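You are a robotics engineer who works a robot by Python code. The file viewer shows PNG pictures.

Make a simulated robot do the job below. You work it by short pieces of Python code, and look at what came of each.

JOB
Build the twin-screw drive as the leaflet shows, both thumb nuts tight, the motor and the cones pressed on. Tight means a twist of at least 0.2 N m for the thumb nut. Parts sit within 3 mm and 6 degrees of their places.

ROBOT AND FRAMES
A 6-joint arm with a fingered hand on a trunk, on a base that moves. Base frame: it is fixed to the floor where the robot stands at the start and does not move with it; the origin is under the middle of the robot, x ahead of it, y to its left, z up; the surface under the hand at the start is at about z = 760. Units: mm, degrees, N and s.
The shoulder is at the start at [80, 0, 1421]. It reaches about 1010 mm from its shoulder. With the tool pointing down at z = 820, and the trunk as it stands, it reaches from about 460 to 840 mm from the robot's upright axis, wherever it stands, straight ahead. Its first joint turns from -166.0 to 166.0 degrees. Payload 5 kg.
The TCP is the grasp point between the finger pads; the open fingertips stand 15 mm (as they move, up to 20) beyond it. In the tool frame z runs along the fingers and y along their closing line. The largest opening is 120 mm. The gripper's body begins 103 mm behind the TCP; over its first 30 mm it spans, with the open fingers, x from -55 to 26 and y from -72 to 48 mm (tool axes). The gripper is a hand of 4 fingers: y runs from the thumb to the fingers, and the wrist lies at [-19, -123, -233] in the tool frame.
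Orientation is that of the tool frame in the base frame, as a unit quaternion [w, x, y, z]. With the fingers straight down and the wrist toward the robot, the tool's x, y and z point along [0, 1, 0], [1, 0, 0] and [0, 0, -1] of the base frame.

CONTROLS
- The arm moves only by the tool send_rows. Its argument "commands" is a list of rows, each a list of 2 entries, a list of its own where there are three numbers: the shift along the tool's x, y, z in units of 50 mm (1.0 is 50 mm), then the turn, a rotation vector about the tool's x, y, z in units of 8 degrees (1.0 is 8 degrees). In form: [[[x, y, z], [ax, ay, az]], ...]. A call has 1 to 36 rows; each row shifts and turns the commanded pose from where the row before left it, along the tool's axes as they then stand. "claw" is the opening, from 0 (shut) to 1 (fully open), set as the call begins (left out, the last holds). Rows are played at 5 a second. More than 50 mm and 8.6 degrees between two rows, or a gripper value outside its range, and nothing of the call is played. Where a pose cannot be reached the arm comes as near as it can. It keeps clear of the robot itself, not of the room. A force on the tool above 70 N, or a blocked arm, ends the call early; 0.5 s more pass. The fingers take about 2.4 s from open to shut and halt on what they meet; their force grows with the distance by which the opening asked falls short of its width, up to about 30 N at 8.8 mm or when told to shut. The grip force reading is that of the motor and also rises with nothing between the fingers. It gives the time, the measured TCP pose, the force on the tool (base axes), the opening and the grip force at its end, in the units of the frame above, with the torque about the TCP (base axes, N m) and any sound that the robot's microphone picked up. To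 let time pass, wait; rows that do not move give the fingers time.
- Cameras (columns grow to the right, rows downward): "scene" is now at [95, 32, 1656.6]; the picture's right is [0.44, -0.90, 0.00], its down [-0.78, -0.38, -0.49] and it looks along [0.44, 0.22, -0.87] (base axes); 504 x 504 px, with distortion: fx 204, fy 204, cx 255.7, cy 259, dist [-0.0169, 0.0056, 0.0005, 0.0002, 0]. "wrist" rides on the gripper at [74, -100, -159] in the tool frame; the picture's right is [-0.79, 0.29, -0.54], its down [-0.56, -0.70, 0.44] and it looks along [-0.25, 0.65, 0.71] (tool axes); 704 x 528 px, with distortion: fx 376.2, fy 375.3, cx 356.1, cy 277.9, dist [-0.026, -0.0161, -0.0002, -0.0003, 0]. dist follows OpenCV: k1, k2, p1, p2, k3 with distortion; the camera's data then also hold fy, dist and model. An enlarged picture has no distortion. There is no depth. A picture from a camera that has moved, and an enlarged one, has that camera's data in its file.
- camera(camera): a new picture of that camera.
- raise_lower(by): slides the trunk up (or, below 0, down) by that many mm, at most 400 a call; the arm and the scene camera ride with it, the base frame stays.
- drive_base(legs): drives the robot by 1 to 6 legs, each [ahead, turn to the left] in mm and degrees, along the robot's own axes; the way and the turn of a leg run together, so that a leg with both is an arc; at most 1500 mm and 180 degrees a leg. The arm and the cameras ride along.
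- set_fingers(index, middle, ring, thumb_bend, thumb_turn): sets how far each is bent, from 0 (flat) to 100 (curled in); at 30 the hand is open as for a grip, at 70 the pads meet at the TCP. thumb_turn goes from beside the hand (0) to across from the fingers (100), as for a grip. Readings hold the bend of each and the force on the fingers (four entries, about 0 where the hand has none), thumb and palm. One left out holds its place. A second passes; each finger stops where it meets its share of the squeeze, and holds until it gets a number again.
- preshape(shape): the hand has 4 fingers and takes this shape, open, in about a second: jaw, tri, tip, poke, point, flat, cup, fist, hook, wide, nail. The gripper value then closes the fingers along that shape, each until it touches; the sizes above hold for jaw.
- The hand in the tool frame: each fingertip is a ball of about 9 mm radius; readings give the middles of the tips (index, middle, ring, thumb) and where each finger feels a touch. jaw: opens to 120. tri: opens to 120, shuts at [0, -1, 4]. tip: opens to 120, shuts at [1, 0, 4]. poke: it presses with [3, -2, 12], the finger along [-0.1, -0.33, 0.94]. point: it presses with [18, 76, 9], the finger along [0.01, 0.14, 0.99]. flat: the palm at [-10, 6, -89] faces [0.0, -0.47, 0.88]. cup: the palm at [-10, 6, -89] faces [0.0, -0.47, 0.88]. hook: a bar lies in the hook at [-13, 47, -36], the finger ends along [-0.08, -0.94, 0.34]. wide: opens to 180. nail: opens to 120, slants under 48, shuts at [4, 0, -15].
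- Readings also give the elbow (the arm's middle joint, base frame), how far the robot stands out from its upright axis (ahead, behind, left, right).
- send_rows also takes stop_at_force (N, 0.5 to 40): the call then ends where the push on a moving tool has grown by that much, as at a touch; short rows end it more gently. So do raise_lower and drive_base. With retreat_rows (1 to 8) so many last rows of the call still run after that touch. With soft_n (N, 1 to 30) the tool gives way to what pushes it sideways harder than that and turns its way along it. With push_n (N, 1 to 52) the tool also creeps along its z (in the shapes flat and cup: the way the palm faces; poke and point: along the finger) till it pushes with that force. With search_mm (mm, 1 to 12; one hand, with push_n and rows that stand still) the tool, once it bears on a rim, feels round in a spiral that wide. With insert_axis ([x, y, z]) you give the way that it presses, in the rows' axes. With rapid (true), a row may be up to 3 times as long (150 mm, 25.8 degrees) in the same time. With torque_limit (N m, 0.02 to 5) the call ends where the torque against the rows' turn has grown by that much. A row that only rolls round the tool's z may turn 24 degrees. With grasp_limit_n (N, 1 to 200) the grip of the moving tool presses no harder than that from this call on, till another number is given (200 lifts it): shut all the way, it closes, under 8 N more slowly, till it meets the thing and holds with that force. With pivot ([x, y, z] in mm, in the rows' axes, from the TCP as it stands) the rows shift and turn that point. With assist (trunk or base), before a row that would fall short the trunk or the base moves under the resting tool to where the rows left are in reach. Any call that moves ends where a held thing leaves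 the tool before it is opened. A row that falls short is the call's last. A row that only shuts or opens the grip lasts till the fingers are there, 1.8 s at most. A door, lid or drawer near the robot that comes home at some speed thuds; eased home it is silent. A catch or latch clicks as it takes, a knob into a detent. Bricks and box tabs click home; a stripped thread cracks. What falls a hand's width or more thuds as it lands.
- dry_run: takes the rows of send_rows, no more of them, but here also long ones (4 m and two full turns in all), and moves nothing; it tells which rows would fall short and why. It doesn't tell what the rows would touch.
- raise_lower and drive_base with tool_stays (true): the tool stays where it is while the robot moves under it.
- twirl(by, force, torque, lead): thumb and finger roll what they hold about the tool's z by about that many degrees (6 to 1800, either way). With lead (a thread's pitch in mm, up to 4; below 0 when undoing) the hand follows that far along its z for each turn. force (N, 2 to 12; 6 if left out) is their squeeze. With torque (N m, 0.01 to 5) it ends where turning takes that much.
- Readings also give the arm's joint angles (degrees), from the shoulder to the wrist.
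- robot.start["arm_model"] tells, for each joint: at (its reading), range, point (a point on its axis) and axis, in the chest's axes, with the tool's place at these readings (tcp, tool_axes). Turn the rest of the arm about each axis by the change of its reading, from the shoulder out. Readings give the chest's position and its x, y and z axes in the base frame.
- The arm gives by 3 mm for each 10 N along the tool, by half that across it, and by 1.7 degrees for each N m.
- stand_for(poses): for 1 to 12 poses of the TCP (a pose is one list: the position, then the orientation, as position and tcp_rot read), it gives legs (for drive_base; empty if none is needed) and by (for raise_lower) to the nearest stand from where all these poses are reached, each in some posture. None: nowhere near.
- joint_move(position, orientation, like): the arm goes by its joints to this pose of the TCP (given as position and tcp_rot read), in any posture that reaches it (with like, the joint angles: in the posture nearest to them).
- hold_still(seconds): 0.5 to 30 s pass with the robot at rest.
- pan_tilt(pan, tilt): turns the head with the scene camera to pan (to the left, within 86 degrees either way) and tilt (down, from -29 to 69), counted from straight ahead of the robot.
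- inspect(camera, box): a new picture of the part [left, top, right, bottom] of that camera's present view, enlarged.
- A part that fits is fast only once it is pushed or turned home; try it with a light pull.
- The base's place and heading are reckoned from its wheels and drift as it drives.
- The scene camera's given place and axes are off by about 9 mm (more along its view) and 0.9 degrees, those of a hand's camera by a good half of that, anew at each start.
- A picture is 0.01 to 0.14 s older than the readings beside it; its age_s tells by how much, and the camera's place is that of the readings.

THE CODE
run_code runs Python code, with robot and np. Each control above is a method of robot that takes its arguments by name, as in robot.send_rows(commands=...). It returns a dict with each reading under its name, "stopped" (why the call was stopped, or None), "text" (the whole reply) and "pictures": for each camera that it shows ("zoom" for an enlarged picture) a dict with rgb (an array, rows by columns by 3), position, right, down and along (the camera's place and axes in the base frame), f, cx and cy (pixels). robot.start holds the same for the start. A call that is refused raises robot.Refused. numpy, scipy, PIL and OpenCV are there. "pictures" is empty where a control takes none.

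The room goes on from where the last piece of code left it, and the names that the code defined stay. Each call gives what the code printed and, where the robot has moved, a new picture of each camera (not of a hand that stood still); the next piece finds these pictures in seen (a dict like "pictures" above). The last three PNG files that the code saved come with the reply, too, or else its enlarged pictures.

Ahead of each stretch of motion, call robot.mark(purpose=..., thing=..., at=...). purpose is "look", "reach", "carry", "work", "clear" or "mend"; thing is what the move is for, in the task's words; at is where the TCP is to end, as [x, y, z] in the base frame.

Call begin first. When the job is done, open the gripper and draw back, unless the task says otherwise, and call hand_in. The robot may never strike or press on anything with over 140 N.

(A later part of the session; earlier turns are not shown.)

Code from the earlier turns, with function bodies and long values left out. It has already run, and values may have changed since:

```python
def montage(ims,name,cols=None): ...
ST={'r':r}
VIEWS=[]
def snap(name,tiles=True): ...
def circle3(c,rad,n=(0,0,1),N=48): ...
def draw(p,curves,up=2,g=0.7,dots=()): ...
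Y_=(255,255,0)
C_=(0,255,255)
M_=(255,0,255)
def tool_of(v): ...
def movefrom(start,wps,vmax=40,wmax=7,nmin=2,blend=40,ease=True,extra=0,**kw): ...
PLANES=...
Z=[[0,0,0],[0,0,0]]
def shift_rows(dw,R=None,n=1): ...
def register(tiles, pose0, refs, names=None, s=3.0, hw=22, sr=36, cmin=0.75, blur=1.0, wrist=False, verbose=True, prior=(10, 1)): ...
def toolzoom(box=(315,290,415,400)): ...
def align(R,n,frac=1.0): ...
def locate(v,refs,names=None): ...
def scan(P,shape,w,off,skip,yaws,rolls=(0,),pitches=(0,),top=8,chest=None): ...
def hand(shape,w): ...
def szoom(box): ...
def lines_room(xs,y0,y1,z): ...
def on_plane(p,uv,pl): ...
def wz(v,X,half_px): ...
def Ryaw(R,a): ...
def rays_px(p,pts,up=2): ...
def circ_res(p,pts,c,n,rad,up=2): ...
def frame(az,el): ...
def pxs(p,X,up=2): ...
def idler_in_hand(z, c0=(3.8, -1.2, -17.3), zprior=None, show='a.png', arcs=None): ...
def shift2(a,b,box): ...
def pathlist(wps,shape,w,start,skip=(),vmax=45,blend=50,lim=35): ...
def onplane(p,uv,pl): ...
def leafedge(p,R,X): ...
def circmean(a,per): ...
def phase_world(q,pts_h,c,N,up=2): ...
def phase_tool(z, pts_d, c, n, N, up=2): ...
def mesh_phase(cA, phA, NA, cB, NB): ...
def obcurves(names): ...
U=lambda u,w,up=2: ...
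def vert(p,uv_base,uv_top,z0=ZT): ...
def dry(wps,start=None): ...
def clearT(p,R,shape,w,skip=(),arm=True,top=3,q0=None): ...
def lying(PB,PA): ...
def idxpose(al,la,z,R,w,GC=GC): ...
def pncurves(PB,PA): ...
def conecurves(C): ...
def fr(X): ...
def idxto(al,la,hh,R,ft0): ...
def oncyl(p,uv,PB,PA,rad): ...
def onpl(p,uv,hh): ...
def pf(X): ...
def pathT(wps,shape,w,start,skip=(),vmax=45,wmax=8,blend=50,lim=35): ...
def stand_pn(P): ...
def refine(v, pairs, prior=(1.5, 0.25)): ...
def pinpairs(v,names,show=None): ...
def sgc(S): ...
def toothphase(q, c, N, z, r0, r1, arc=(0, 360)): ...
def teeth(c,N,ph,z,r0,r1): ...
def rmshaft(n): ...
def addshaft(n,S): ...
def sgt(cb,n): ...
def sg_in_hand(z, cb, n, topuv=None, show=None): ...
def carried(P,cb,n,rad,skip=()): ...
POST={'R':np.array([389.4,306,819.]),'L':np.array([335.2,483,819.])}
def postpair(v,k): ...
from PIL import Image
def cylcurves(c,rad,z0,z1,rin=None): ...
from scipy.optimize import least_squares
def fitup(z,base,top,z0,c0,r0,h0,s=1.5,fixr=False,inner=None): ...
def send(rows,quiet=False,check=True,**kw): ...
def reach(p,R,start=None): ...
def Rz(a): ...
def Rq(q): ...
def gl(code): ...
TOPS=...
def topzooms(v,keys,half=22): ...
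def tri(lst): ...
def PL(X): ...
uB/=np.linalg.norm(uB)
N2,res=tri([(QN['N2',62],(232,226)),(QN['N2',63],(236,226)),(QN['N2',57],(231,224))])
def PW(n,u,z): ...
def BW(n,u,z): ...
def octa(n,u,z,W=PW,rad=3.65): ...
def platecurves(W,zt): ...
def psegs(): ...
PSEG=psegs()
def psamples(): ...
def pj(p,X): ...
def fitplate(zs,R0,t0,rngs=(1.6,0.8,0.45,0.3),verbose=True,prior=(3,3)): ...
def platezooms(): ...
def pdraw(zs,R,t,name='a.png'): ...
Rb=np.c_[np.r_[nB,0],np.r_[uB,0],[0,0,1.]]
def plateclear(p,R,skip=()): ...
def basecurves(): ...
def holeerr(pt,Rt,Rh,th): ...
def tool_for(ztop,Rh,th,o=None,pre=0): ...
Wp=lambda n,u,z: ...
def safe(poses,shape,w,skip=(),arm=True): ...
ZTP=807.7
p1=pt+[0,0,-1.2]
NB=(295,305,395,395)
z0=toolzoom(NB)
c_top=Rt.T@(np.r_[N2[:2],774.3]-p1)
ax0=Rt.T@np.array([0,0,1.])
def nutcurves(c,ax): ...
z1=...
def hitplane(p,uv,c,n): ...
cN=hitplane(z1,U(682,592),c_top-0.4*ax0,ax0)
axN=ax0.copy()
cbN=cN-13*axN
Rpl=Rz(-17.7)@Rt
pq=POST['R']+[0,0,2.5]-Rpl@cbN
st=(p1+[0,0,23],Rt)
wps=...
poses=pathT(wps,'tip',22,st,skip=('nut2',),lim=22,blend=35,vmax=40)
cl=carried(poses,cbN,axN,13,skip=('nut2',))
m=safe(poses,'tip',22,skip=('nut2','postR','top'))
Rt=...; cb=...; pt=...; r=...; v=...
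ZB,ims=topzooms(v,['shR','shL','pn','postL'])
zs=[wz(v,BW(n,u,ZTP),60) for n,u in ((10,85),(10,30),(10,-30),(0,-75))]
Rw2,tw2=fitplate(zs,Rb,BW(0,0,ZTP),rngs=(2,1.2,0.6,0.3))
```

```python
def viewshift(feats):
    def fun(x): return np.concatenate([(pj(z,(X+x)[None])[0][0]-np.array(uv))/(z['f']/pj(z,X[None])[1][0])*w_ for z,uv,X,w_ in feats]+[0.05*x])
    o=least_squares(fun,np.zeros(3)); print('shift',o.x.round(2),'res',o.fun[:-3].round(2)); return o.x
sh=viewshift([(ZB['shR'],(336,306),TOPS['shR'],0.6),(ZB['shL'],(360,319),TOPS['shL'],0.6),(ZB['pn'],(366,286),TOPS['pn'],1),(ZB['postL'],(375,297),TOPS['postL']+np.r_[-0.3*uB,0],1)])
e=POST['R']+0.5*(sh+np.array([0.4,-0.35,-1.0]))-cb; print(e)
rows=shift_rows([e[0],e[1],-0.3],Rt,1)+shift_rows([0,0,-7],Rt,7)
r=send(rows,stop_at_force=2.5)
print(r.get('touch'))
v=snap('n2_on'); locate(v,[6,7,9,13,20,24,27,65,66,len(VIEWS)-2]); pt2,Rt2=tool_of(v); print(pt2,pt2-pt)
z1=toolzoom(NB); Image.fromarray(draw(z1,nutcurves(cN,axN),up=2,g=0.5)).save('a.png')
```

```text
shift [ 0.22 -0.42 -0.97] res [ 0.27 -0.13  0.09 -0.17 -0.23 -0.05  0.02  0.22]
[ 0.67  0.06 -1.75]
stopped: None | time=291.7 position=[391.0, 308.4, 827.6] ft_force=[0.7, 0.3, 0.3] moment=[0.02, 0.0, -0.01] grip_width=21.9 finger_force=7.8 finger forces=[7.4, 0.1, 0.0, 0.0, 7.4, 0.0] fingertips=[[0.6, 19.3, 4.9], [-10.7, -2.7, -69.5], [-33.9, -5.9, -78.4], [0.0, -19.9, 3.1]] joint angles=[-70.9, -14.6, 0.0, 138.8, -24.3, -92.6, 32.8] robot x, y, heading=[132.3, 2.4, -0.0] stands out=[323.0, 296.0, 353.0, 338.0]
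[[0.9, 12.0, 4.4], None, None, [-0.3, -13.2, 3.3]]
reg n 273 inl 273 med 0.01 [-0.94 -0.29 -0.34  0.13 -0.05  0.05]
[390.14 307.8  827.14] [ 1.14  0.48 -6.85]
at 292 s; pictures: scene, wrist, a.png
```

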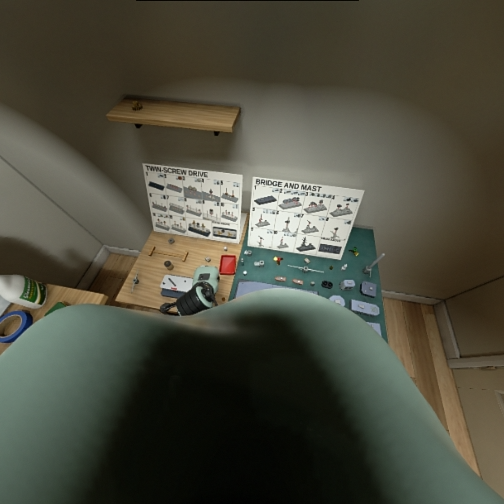

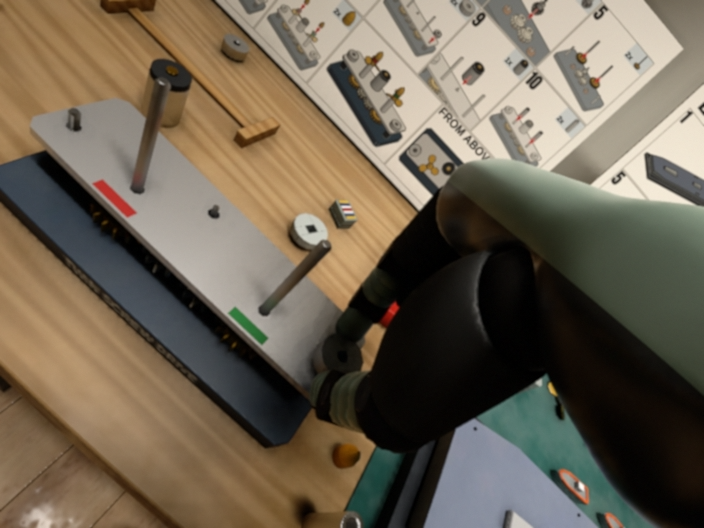

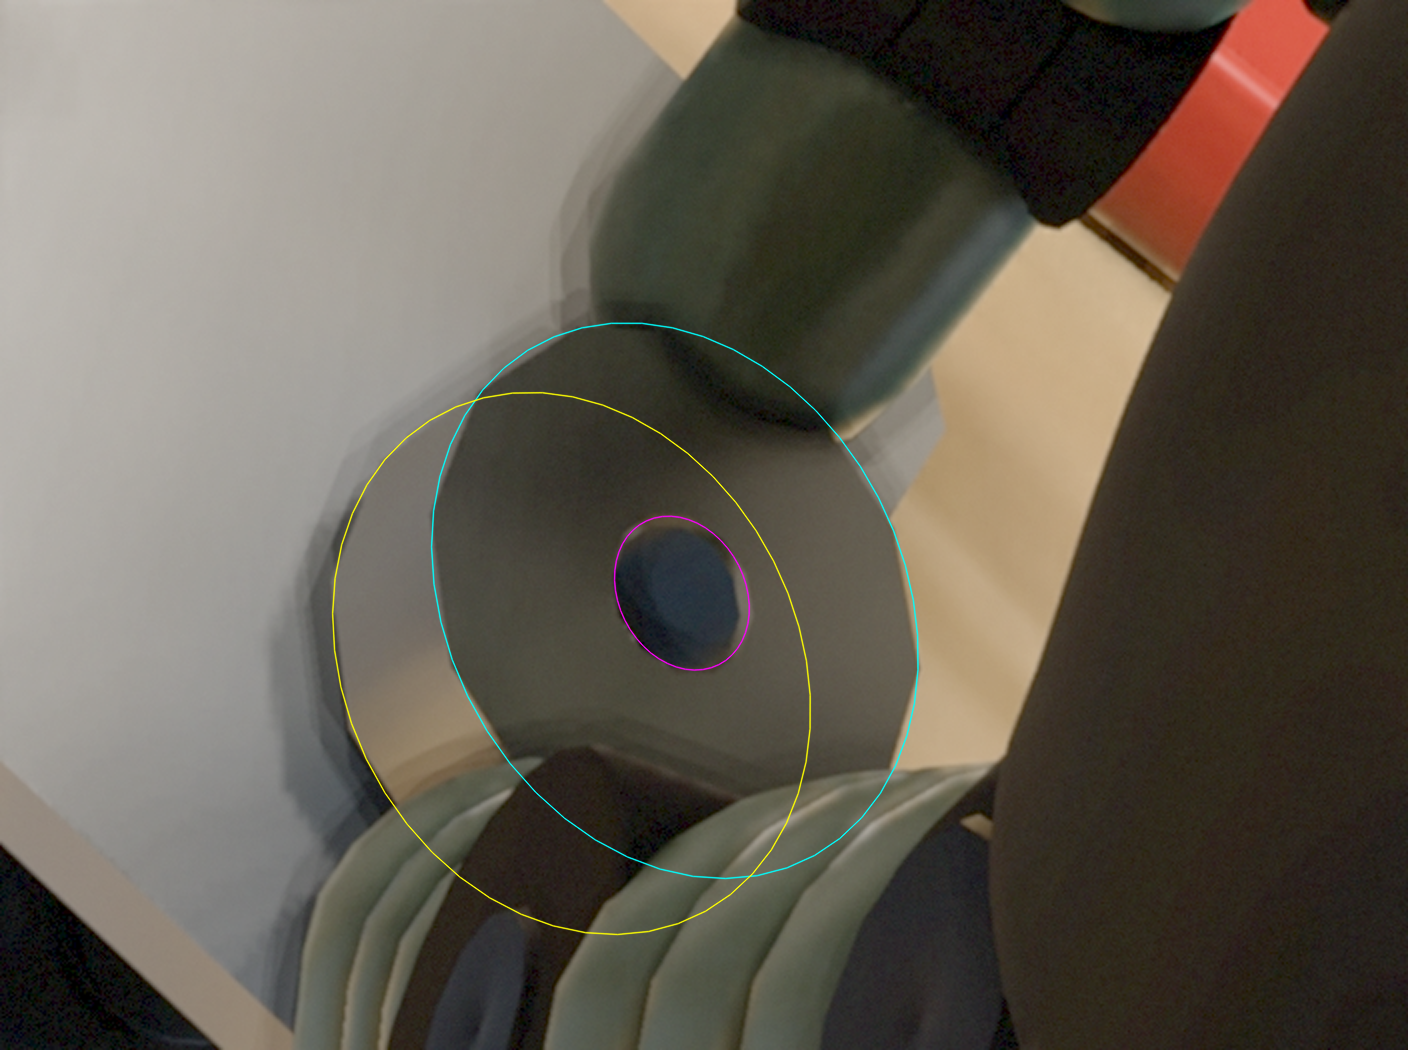

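```python
r=send(shift_rows([-0.3,-0.2,-4.5],Rt,5)+[Z],stop_at_force=2.5)
print(r.get('touch'))
v=snap('n2_on2'); locate(v,[6,7,9,13,20,24,27,65,66,len(VIEWS)-3]); pt2,Rt2=tool_of(v); print(pt2,pt2-pt)
z1=toolzoom(NB); Image.fromarray(draw(z1,nutcurves(cN,axN),up=2,g=0.5)).save('a.png')
```

```text
stopped: stopped in row 6: the force on the tool changed by as much as was asked; the commanded pose now lies on the row's line, as far along as the tool got | time=293.4 position=[389.4, 308.9, 824.3] ft_force=[-0.6, 0.1, 0.8] moment=[-0.03, 0.02, 0.02] grip_width=22.2 finger_force=7.8 finger forces=[7.7, 0.0, 0.1, 0.1, 7.6, 0.0] fingertips=[[0.6, 19.3, 4.9], [-10.7, -2.7, -69.5], [-33.9, -5.9, -78.4], [0.0, -19.9, 3.1]] joint angles=[-70.9, -14.9, 0.0, 138.5, -24.3, -92.0, 33.1] robot x, y, heading=[132.3, 2.4, -0.0] stands out=[322.0, 296.0, 352.0, 338.0]
NOTE ["stopped in row 6: the force on the tool changed by as much as was asked; the commanded pose now lies on the row's line, as far along as the tool got"]
[[0.9, 11.4, 3.7], None, None, [0.4, -13.7, 3.0]]
reg n 262 inl 262 med 0.01 [ 0.83 -1.04 -0.6   0.12  0.    0.06]
[389.78 307.29 824.47] [ 0.78 -0.04 -9.53]
at 293 s; pictures: scene, wrist, a.png
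```

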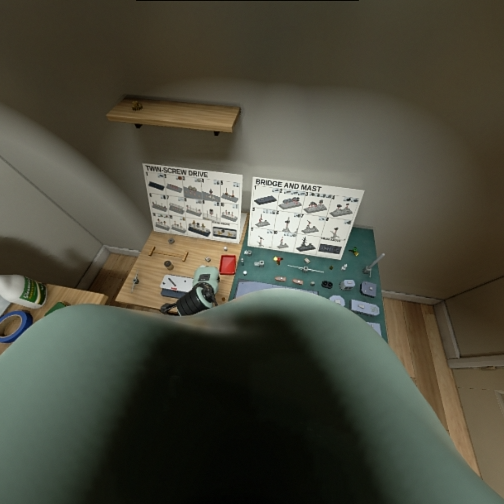

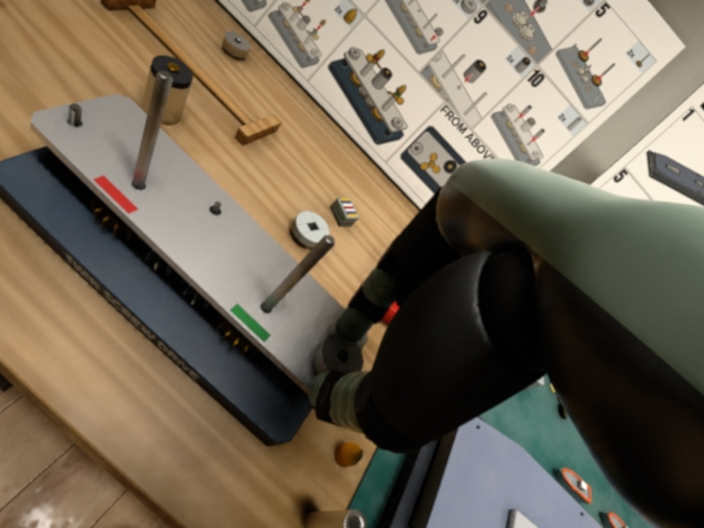

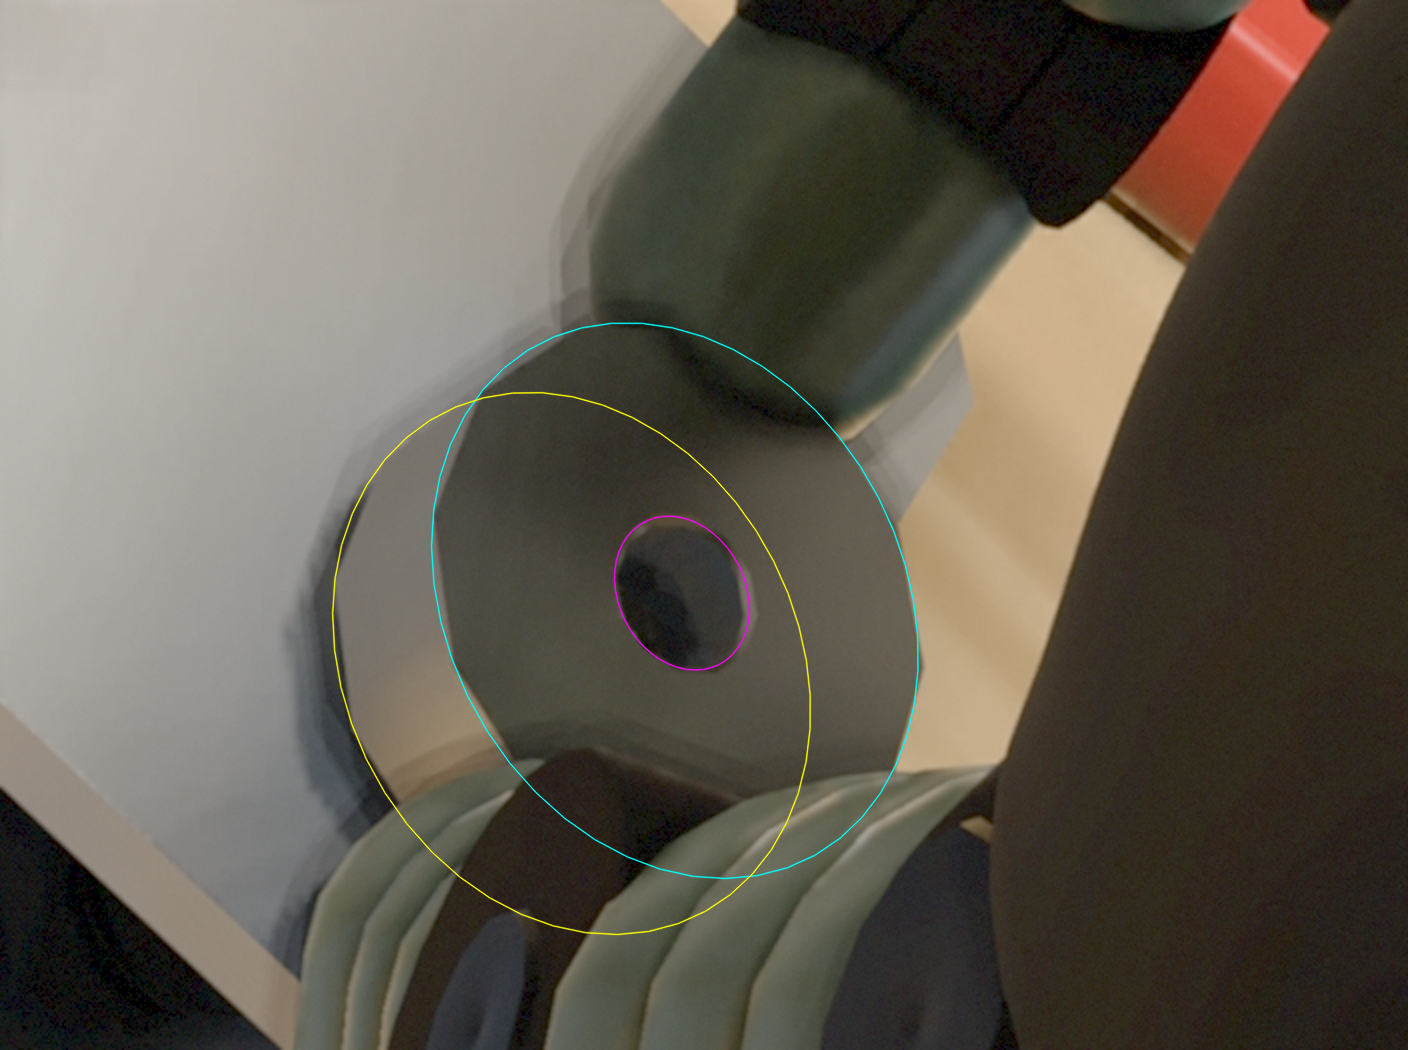

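```python
robot.mark(purpose='work',thing='thumb nut',at=[float(x) for x in pt2-[0,0,3]])
r=robot.twirl(by=720,force=6,torque=0.1,lead=1); ST['r']=r
print(r['text'])
v=snap('n2_tw1'); locate(v,[6,7,9,13,20,24,27,65,66,len(VIEWS)-4]); pt3,Rt3=tool_of(v); print(pt3,pt3-pt2)
z1=toolzoom(NB); Image.fromarray(draw(z1,nutcurves(cN,axN),up=2,g=0.5)).save('a.png')
```

```text
time: 327.5
position: [388.6, 308.3, 821.9]
tcp_rot: [0.009, 0.498, 0.867, 0.014]
ft_force: [0.2, -0.4, 0.5]
moment: [-0.02, 0.02, 0.06]
grip_width: 29.6
finger_force: 0.0
shape: tip
bend: [61.0, 96.0, 97.0, 61.0, 100.0]
finger forces: [0.1, 0.0, 0.0, 0.0, 0.1, 0.0]
fingertips: [[6.1, 23.1, 5.0], [-10.9, -2.7, -60.6], [-33.4, -6.8, -68.9], [-5.2, -24.0, 2.9]]
joint angles: [-70.9, -15.0, 0.0, 138.2, -24.3, -91.7, 33.2]
elbow: [188.4, -62.5, 898.1]
trunk travel left (down, up): [-580.0, 260.0]
robot x, y, heading: [132.3, 2.4, -0.0]
stands out: [322.0, 296.0, 353.0, 338.0]
chest position: [129.2, 0.9, 1300.4]
chest axes: [[1.0, 0.0014, 0.0], [-0.0014, 1.0, 0.0], [0.0, 0.0, 1.0]]
head pan, tilt: [26.2, 60.6]
fingers rolled: 718.0
strokes: 17
reg n 265 inl 265 med 0.02 [ 0.34 -0.53 -1.16  0.08  0.    0.01]
[389.83 307.57 822.24] [ 0.05  0.28 -2.22]
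at 328 s; pictures: scene, wrist, a.png
```

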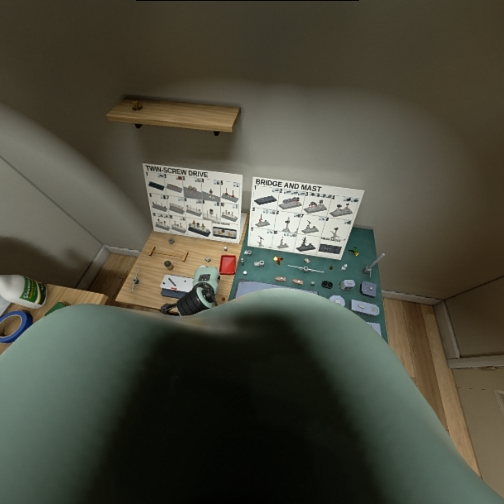

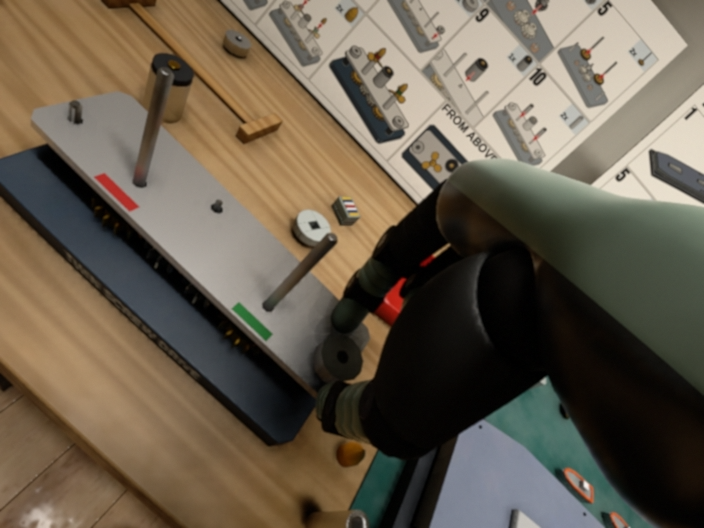

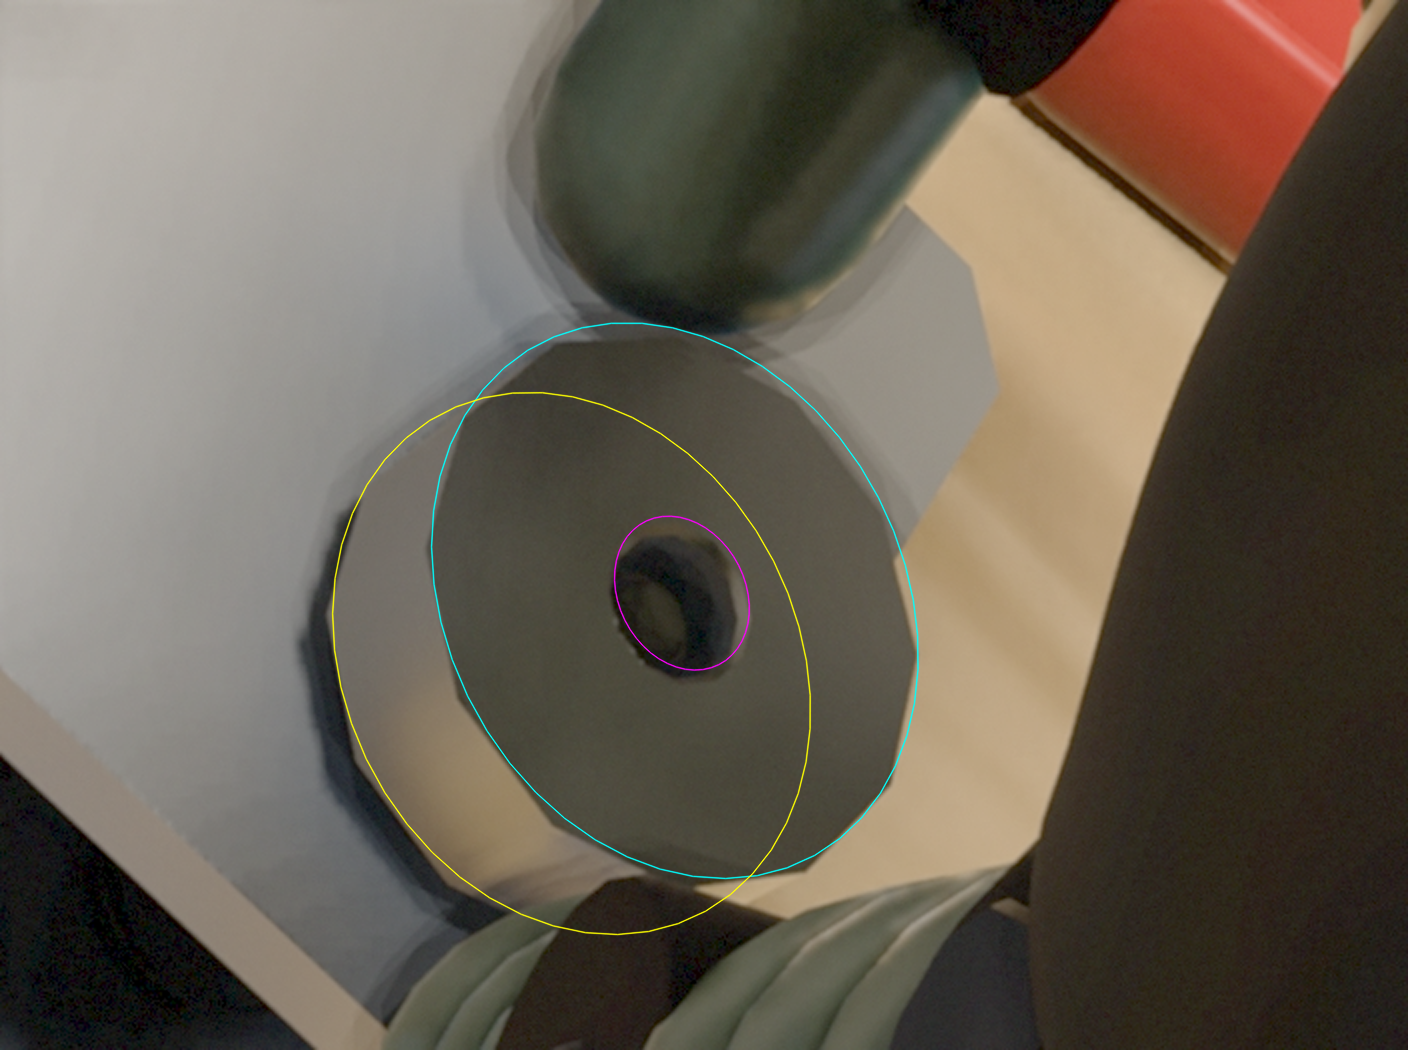

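```python
r=robot.twirl(by=540,force=8,torque=0.3,lead=1); ST['r']=r
print(r['text'])
v=snap('n2_tw2'); locate(v,[6,7,9,13,20,24,27,65,66,len(VIEWS)-5]); pt4,Rt4=tool_of(v); print(pt4,pt4-pt3)
z1=toolzoom(NB); Image.fromarray(draw(z1,nutcurves(cN,axN),up=2,g=0.5)).save('a.png')
zs=[wz(v,BW(n,u,ZTP),60) for n,u in ((10,85),(10,30),(10,-30),(0,-75))]
Rw2,tw2=fitplate(zs,Rb,BW(0,0,ZTP-1),rngs=(2,1.2,0.6,0.3)); print(tw2-BW(0,0,0),np.degrees(Rw2[2,:2]))
```

```text
time: 431.5
position: [386.1, 320.6, 818.2]
tcp_rot: [0.009, 0.662, 0.749, 0.04]
ft_force: [-0.9, -0.9, -0.6]
mean force: [-0.03, 0.28, 0.26]
moment: [-0.01, 0.0, 0.0]
grip_width: 114.1
finger_force: 0.0
shape: tip
bend: [30.0, 93.0, 95.0, 30.0, 97.0]
finger forces: [0.0, 0.0, 0.0, 0.0, 0.0, 0.1]
fingertips: [[0.9, 68.6, 3.1], [-11.7, -4.3, -56.2], [-33.2, -7.6, -65.7], [-0.2, -69.9, 2.6]]
joint angles: [-81.3, -9.9, 0.0, 131.8, -39.9, -102.9, 59.1]
elbow: [202.1, -31.4, 893.2]
trunk travel left (down, up): [-580.0, 260.0]
robot x, y, heading: [132.3, 2.4, -0.0]
stands out: [337.0, 296.0, 386.0, 338.0]
chest position: [129.2, 0.9, 1300.4]
chest axes: [[1.0, 0.0014, 0.0], [-0.0014, 1.0, -0.0001], [0.0, 0.0001, 1.0]]
head pan, tilt: [26.2, 60.6]
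fingers rolled: 540.0
strokes: 13
reg n 181 inl 180 med 0.02 [-0.37 -0.69 -0.86  0.13  0.02  0.12]
[385.66 319.66 817.31] [-4.17 12.09 -4.93]
plate fit n 99 med 0.012 {np.str_('shR'): (7, 0.1), np.str_('b'): (8, 0.16), np.str_('shL'): (5, 0.04), np.str_('postR'): (1, 0.03), np.str_('postL'): (1, 0.15), np.str_('o'): (70, 0.01), np.str_('pn'): (7, 0.11)} d rot [ 1.7  -4.7   1.22] d t [ 2.05 -0.31 -3.74]
[  2.05  -0.31 802.96] [4.99 0.2 ]
at 432 s; pictures: scene, wrist, a.png
```

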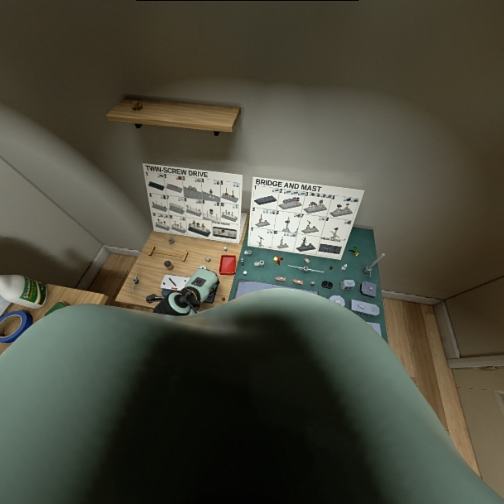

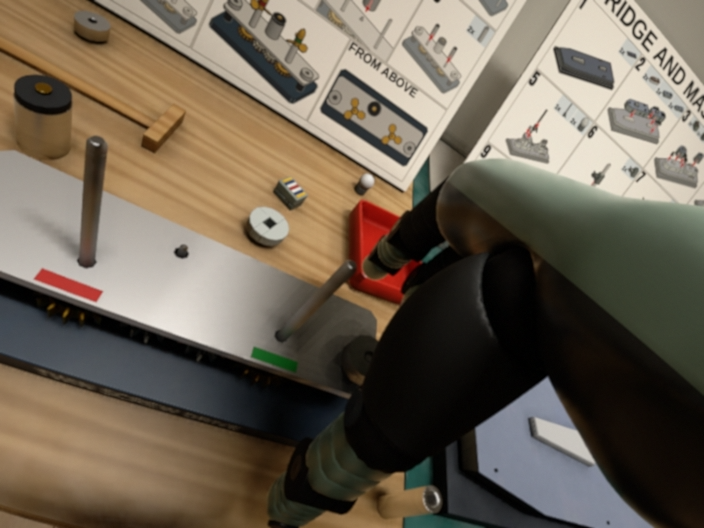

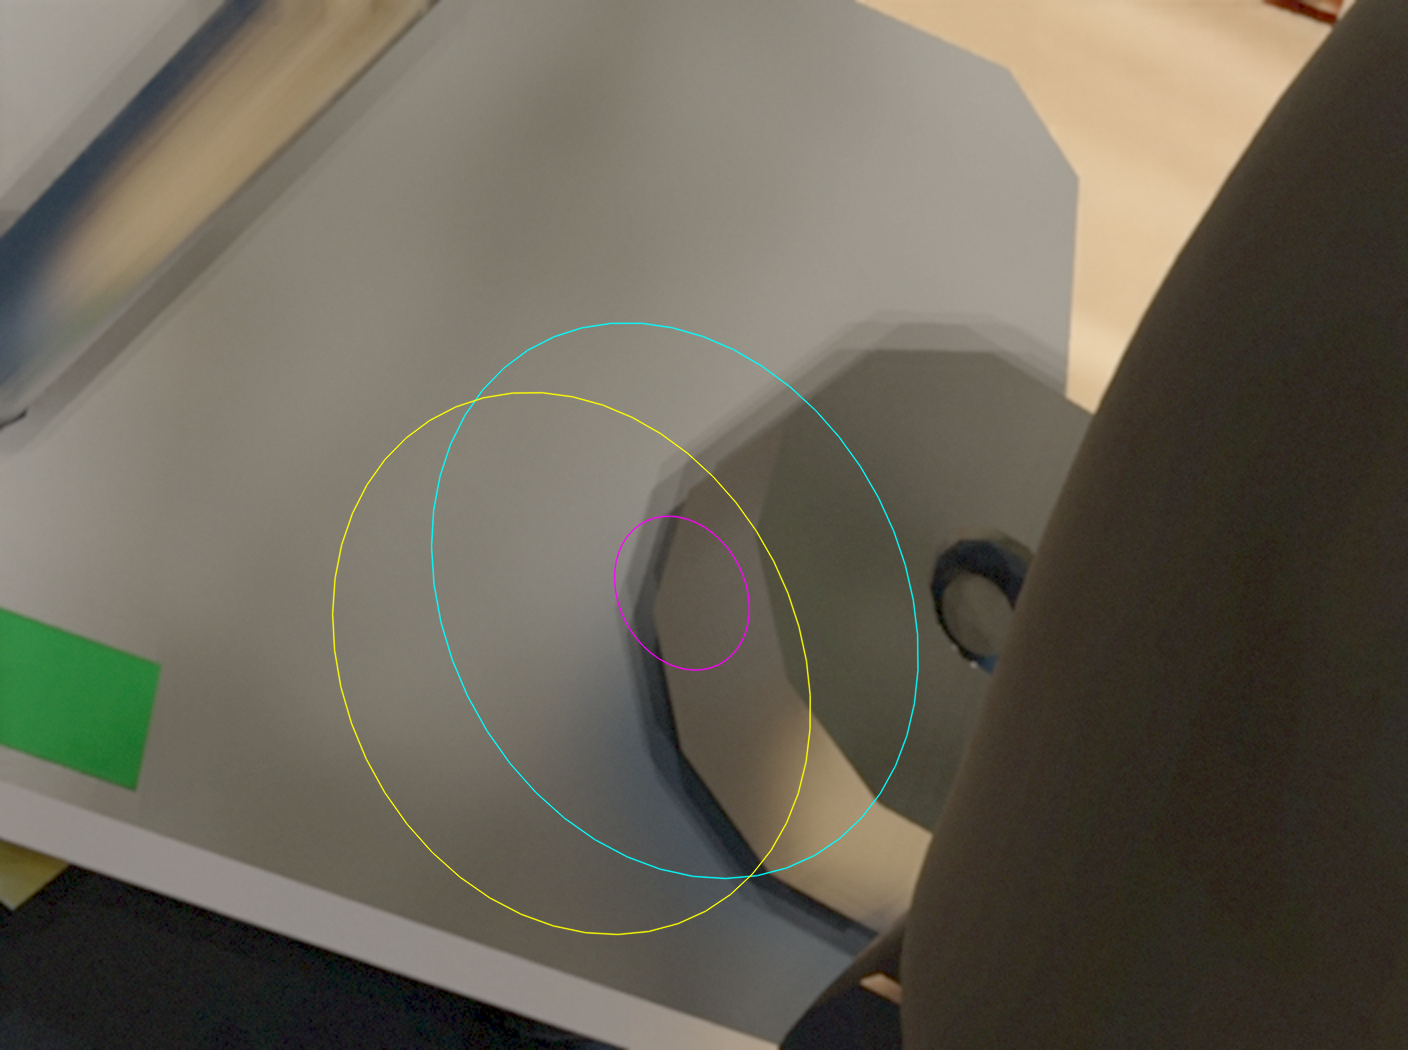

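```python
print({k:x for k,x in r.items() if k not in ('pictures','text')}.keys())
ZB,ims=topzooms(v,['shR','shL','pn'],half=30)
zz=wz(v,POST['R'],45)
ims.append(draw(zz,nutcurves(np.r_[POST['R'][:2],ZTP+13],np.array([0,0,1.]))+[(circle3(POST['R'],1.9),M_)]+platecurves(BW,ZTP),up=1,g=0.5))
montage(ims,'a.png',cols=2)
zs_=robot.inspect(camera='scene',box=[155,255,245,322])['pictures']['zoom']
Image.fromarray(zs_['rgb']).resize((1400,int(1400*zs_['rgb'].shape[0]/zs_['rgb'].shape[1])),Image.LANCZOS).save('b.png')
zz=wz(v,BW(0,-10,800),170)
Image.fromarray(draw(zz,platecurves(BW,ZTP),up=2,g=0.6)).save('c.png')
```

```text
dict_keys(['stopped', 'time', 'position', 'tcp_rot', 'ft_force', 'mean force', 'moment', 'grip_width', 'finger_force', 'shape', 'bend', 'finger forces', 'fingertips', 'joint angles', 'elbow', 'trunk travel left (down, up)', 'robot x, y, heading', 'stands out', 'chest position', 'chest axes', 'head pan, tilt', 'fingers rolled', 'strokes'])
at 432 s; pictures: a.png, b.png, c.png
```

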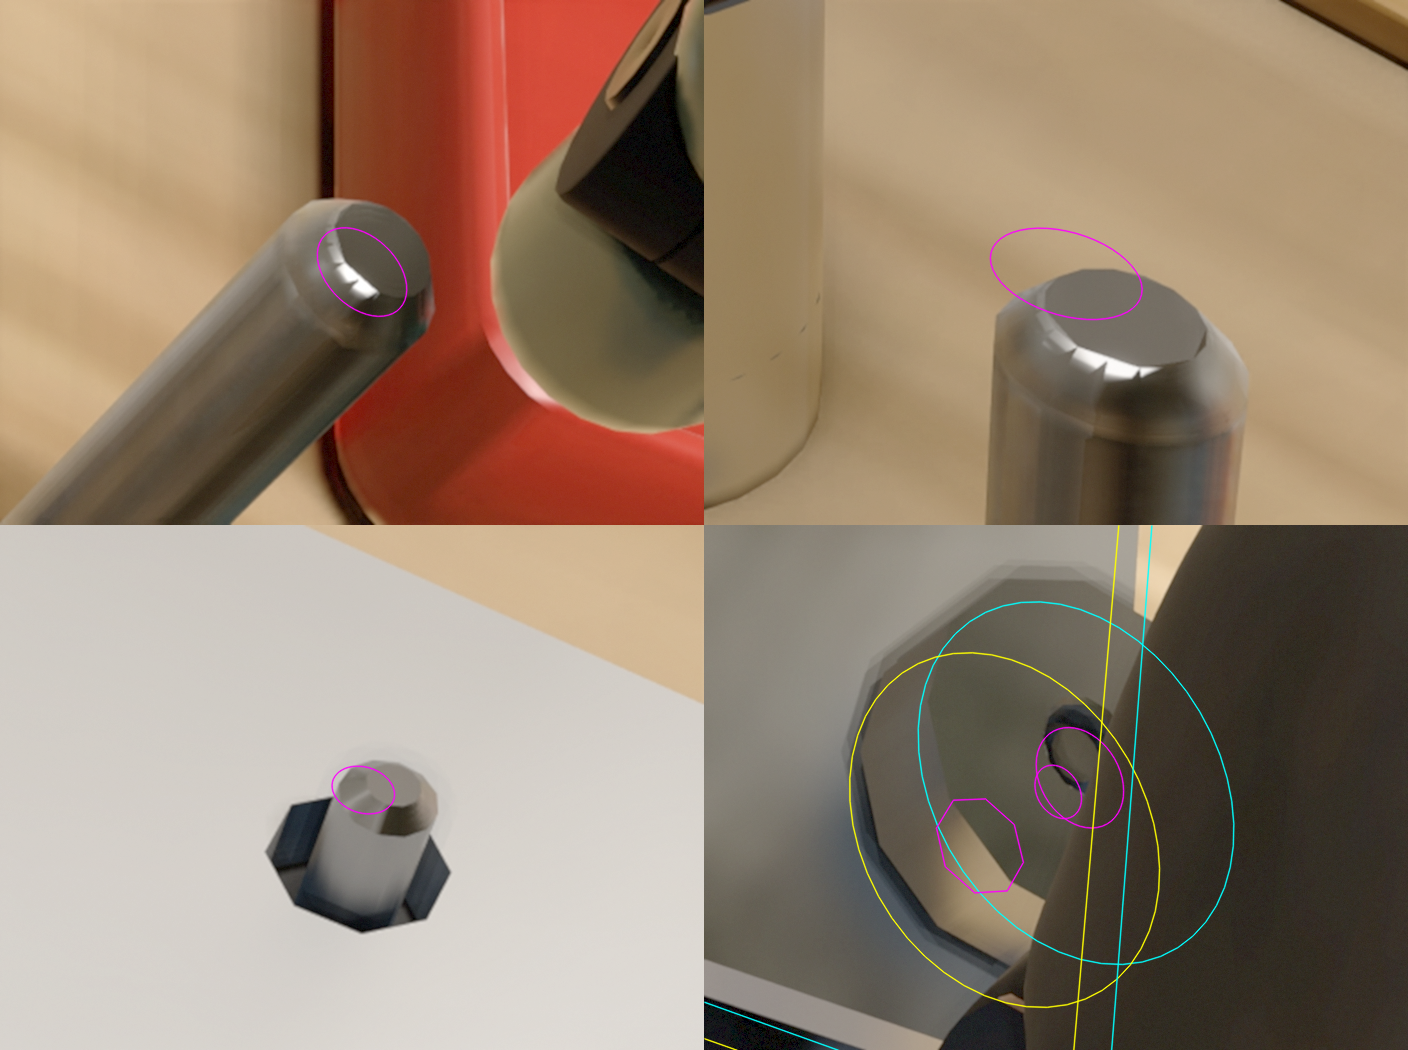

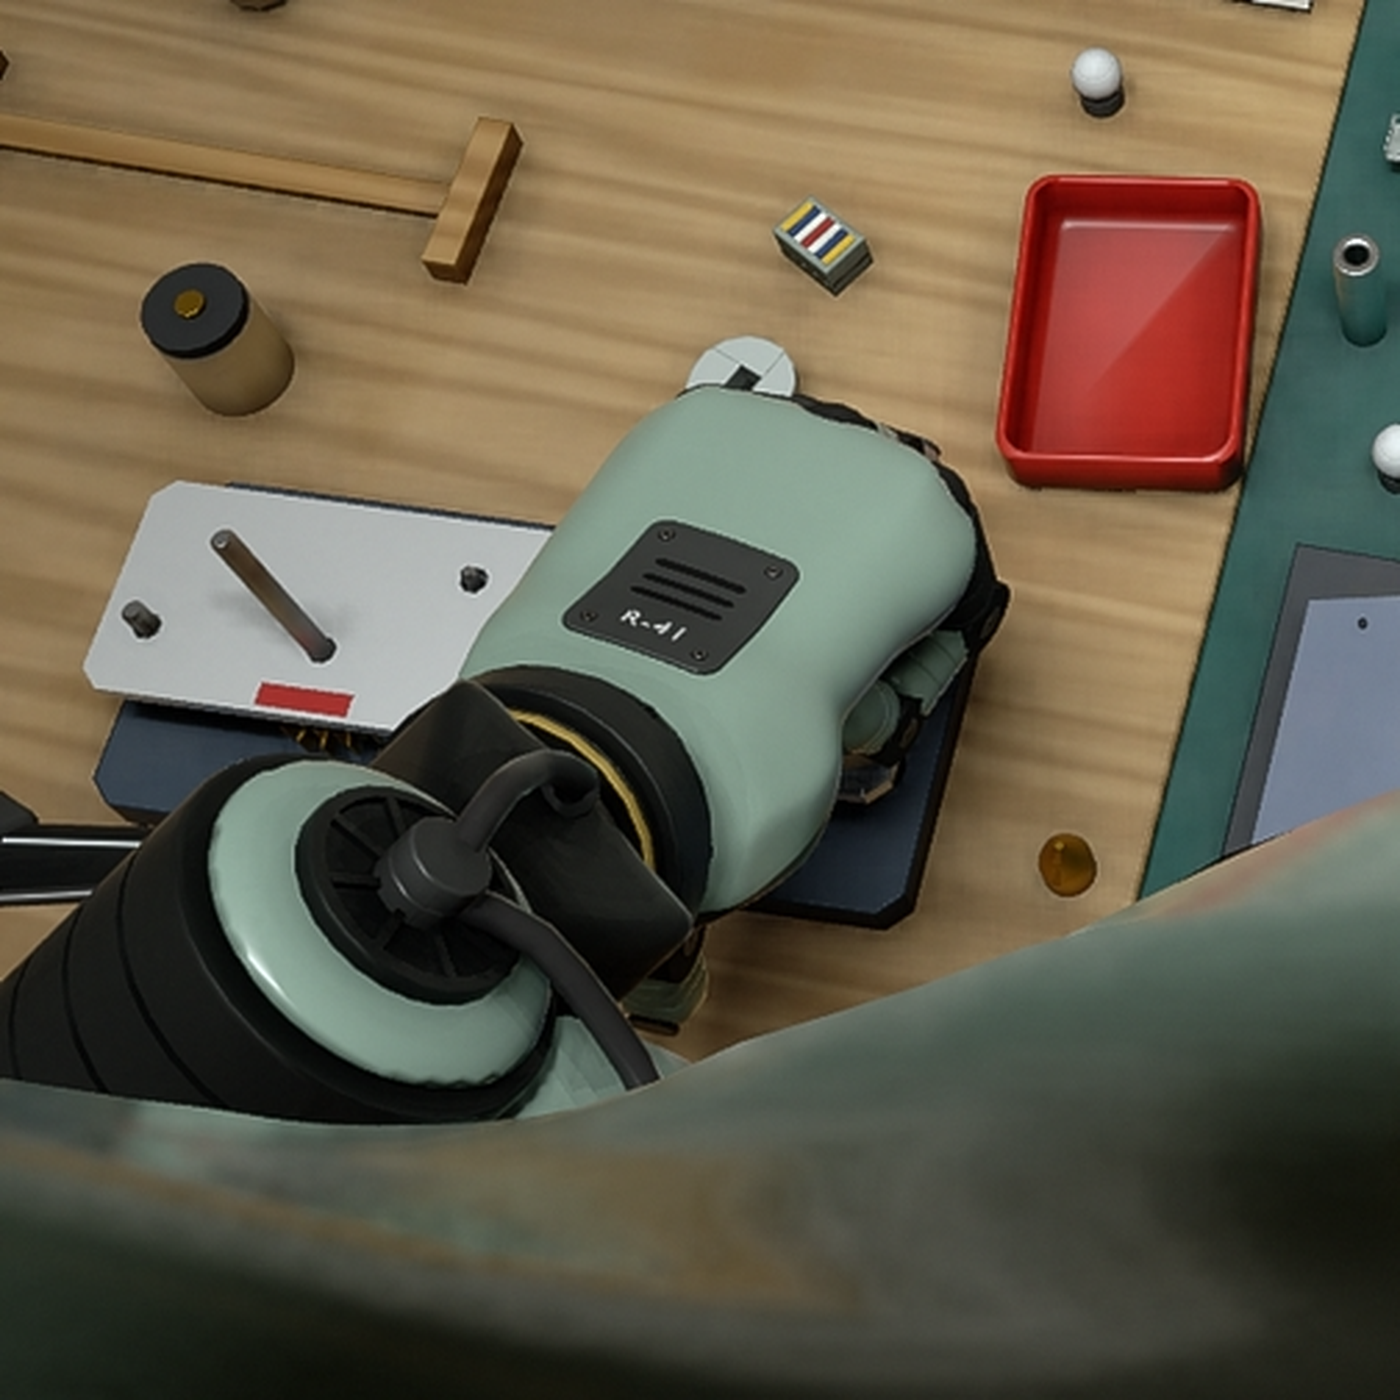

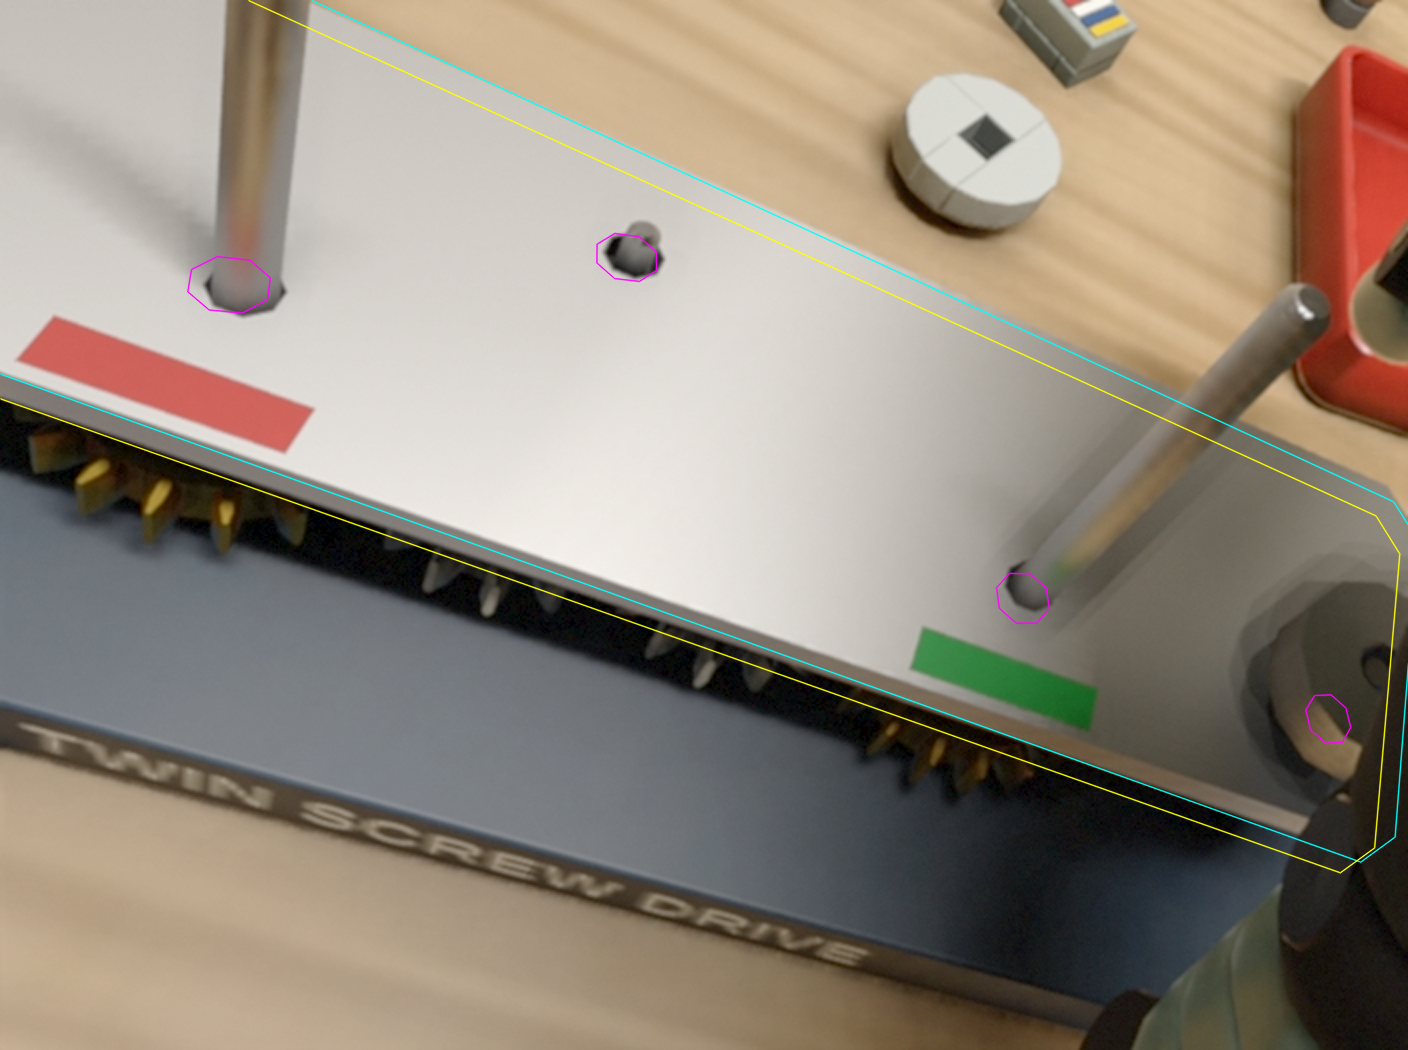

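```python
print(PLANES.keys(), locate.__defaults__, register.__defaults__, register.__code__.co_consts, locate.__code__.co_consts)
def rigid2(dn,du,dth):
    Rr=Rz(dth)@Rb; return Rr, BW(dn,du,ZTP)
zs=[wz(v,BW(n,u,ZTP),60) for n,u in ((10,55),(10,10),(5,-40),(0,-75))]+[wz(v,BW(20,-90,ZTP),40)]
R0_,t0_=rigid2(0.9,-1.0,1.2)
Rw2,tw2=fitplate(zs,R0_,t0_-[0,0,0.5],rngs=(1.5,1.0,0.6,0.3),prior=(1,1)); print(tw2-BW(0,0,0),np.degrees(Rw2[2,:2]),np.degrees(np.arctan2(Rw2[1,0],Rw2[0,0])))
W=lambda n,u,z: Rw2@np.array([n,u,z])+tw2
cs=[(np.array([W(*a_),W(*b_)]),C_ if k=='o' else Y_ if k=='b' else M_) for a_,b_,k in PSEG]
cs+=nutcurves(W(0,-91.6,13),Rw2[:,2])+[(circle3(W(0,-91.6,10.6),1.9),M_)]
montage([draw(z,cs,up=1,g=0.6) for z in zs[:1]+zs[2:]],'a.png',cols=2)
```

```text
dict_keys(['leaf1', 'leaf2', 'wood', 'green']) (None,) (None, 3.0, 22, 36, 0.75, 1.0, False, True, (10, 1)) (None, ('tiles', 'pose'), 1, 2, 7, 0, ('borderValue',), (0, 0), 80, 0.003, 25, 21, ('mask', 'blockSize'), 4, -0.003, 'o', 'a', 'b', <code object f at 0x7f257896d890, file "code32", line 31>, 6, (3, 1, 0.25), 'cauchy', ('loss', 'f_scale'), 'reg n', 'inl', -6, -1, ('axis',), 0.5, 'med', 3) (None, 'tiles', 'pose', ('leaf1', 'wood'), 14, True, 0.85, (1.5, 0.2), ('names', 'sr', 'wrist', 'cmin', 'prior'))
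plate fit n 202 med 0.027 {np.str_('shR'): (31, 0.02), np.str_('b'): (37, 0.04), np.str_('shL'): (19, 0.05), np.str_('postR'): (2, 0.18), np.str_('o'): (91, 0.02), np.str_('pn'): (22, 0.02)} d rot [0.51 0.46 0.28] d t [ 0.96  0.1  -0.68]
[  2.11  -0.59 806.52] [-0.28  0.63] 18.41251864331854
at 432 s; pictures: a.png
```

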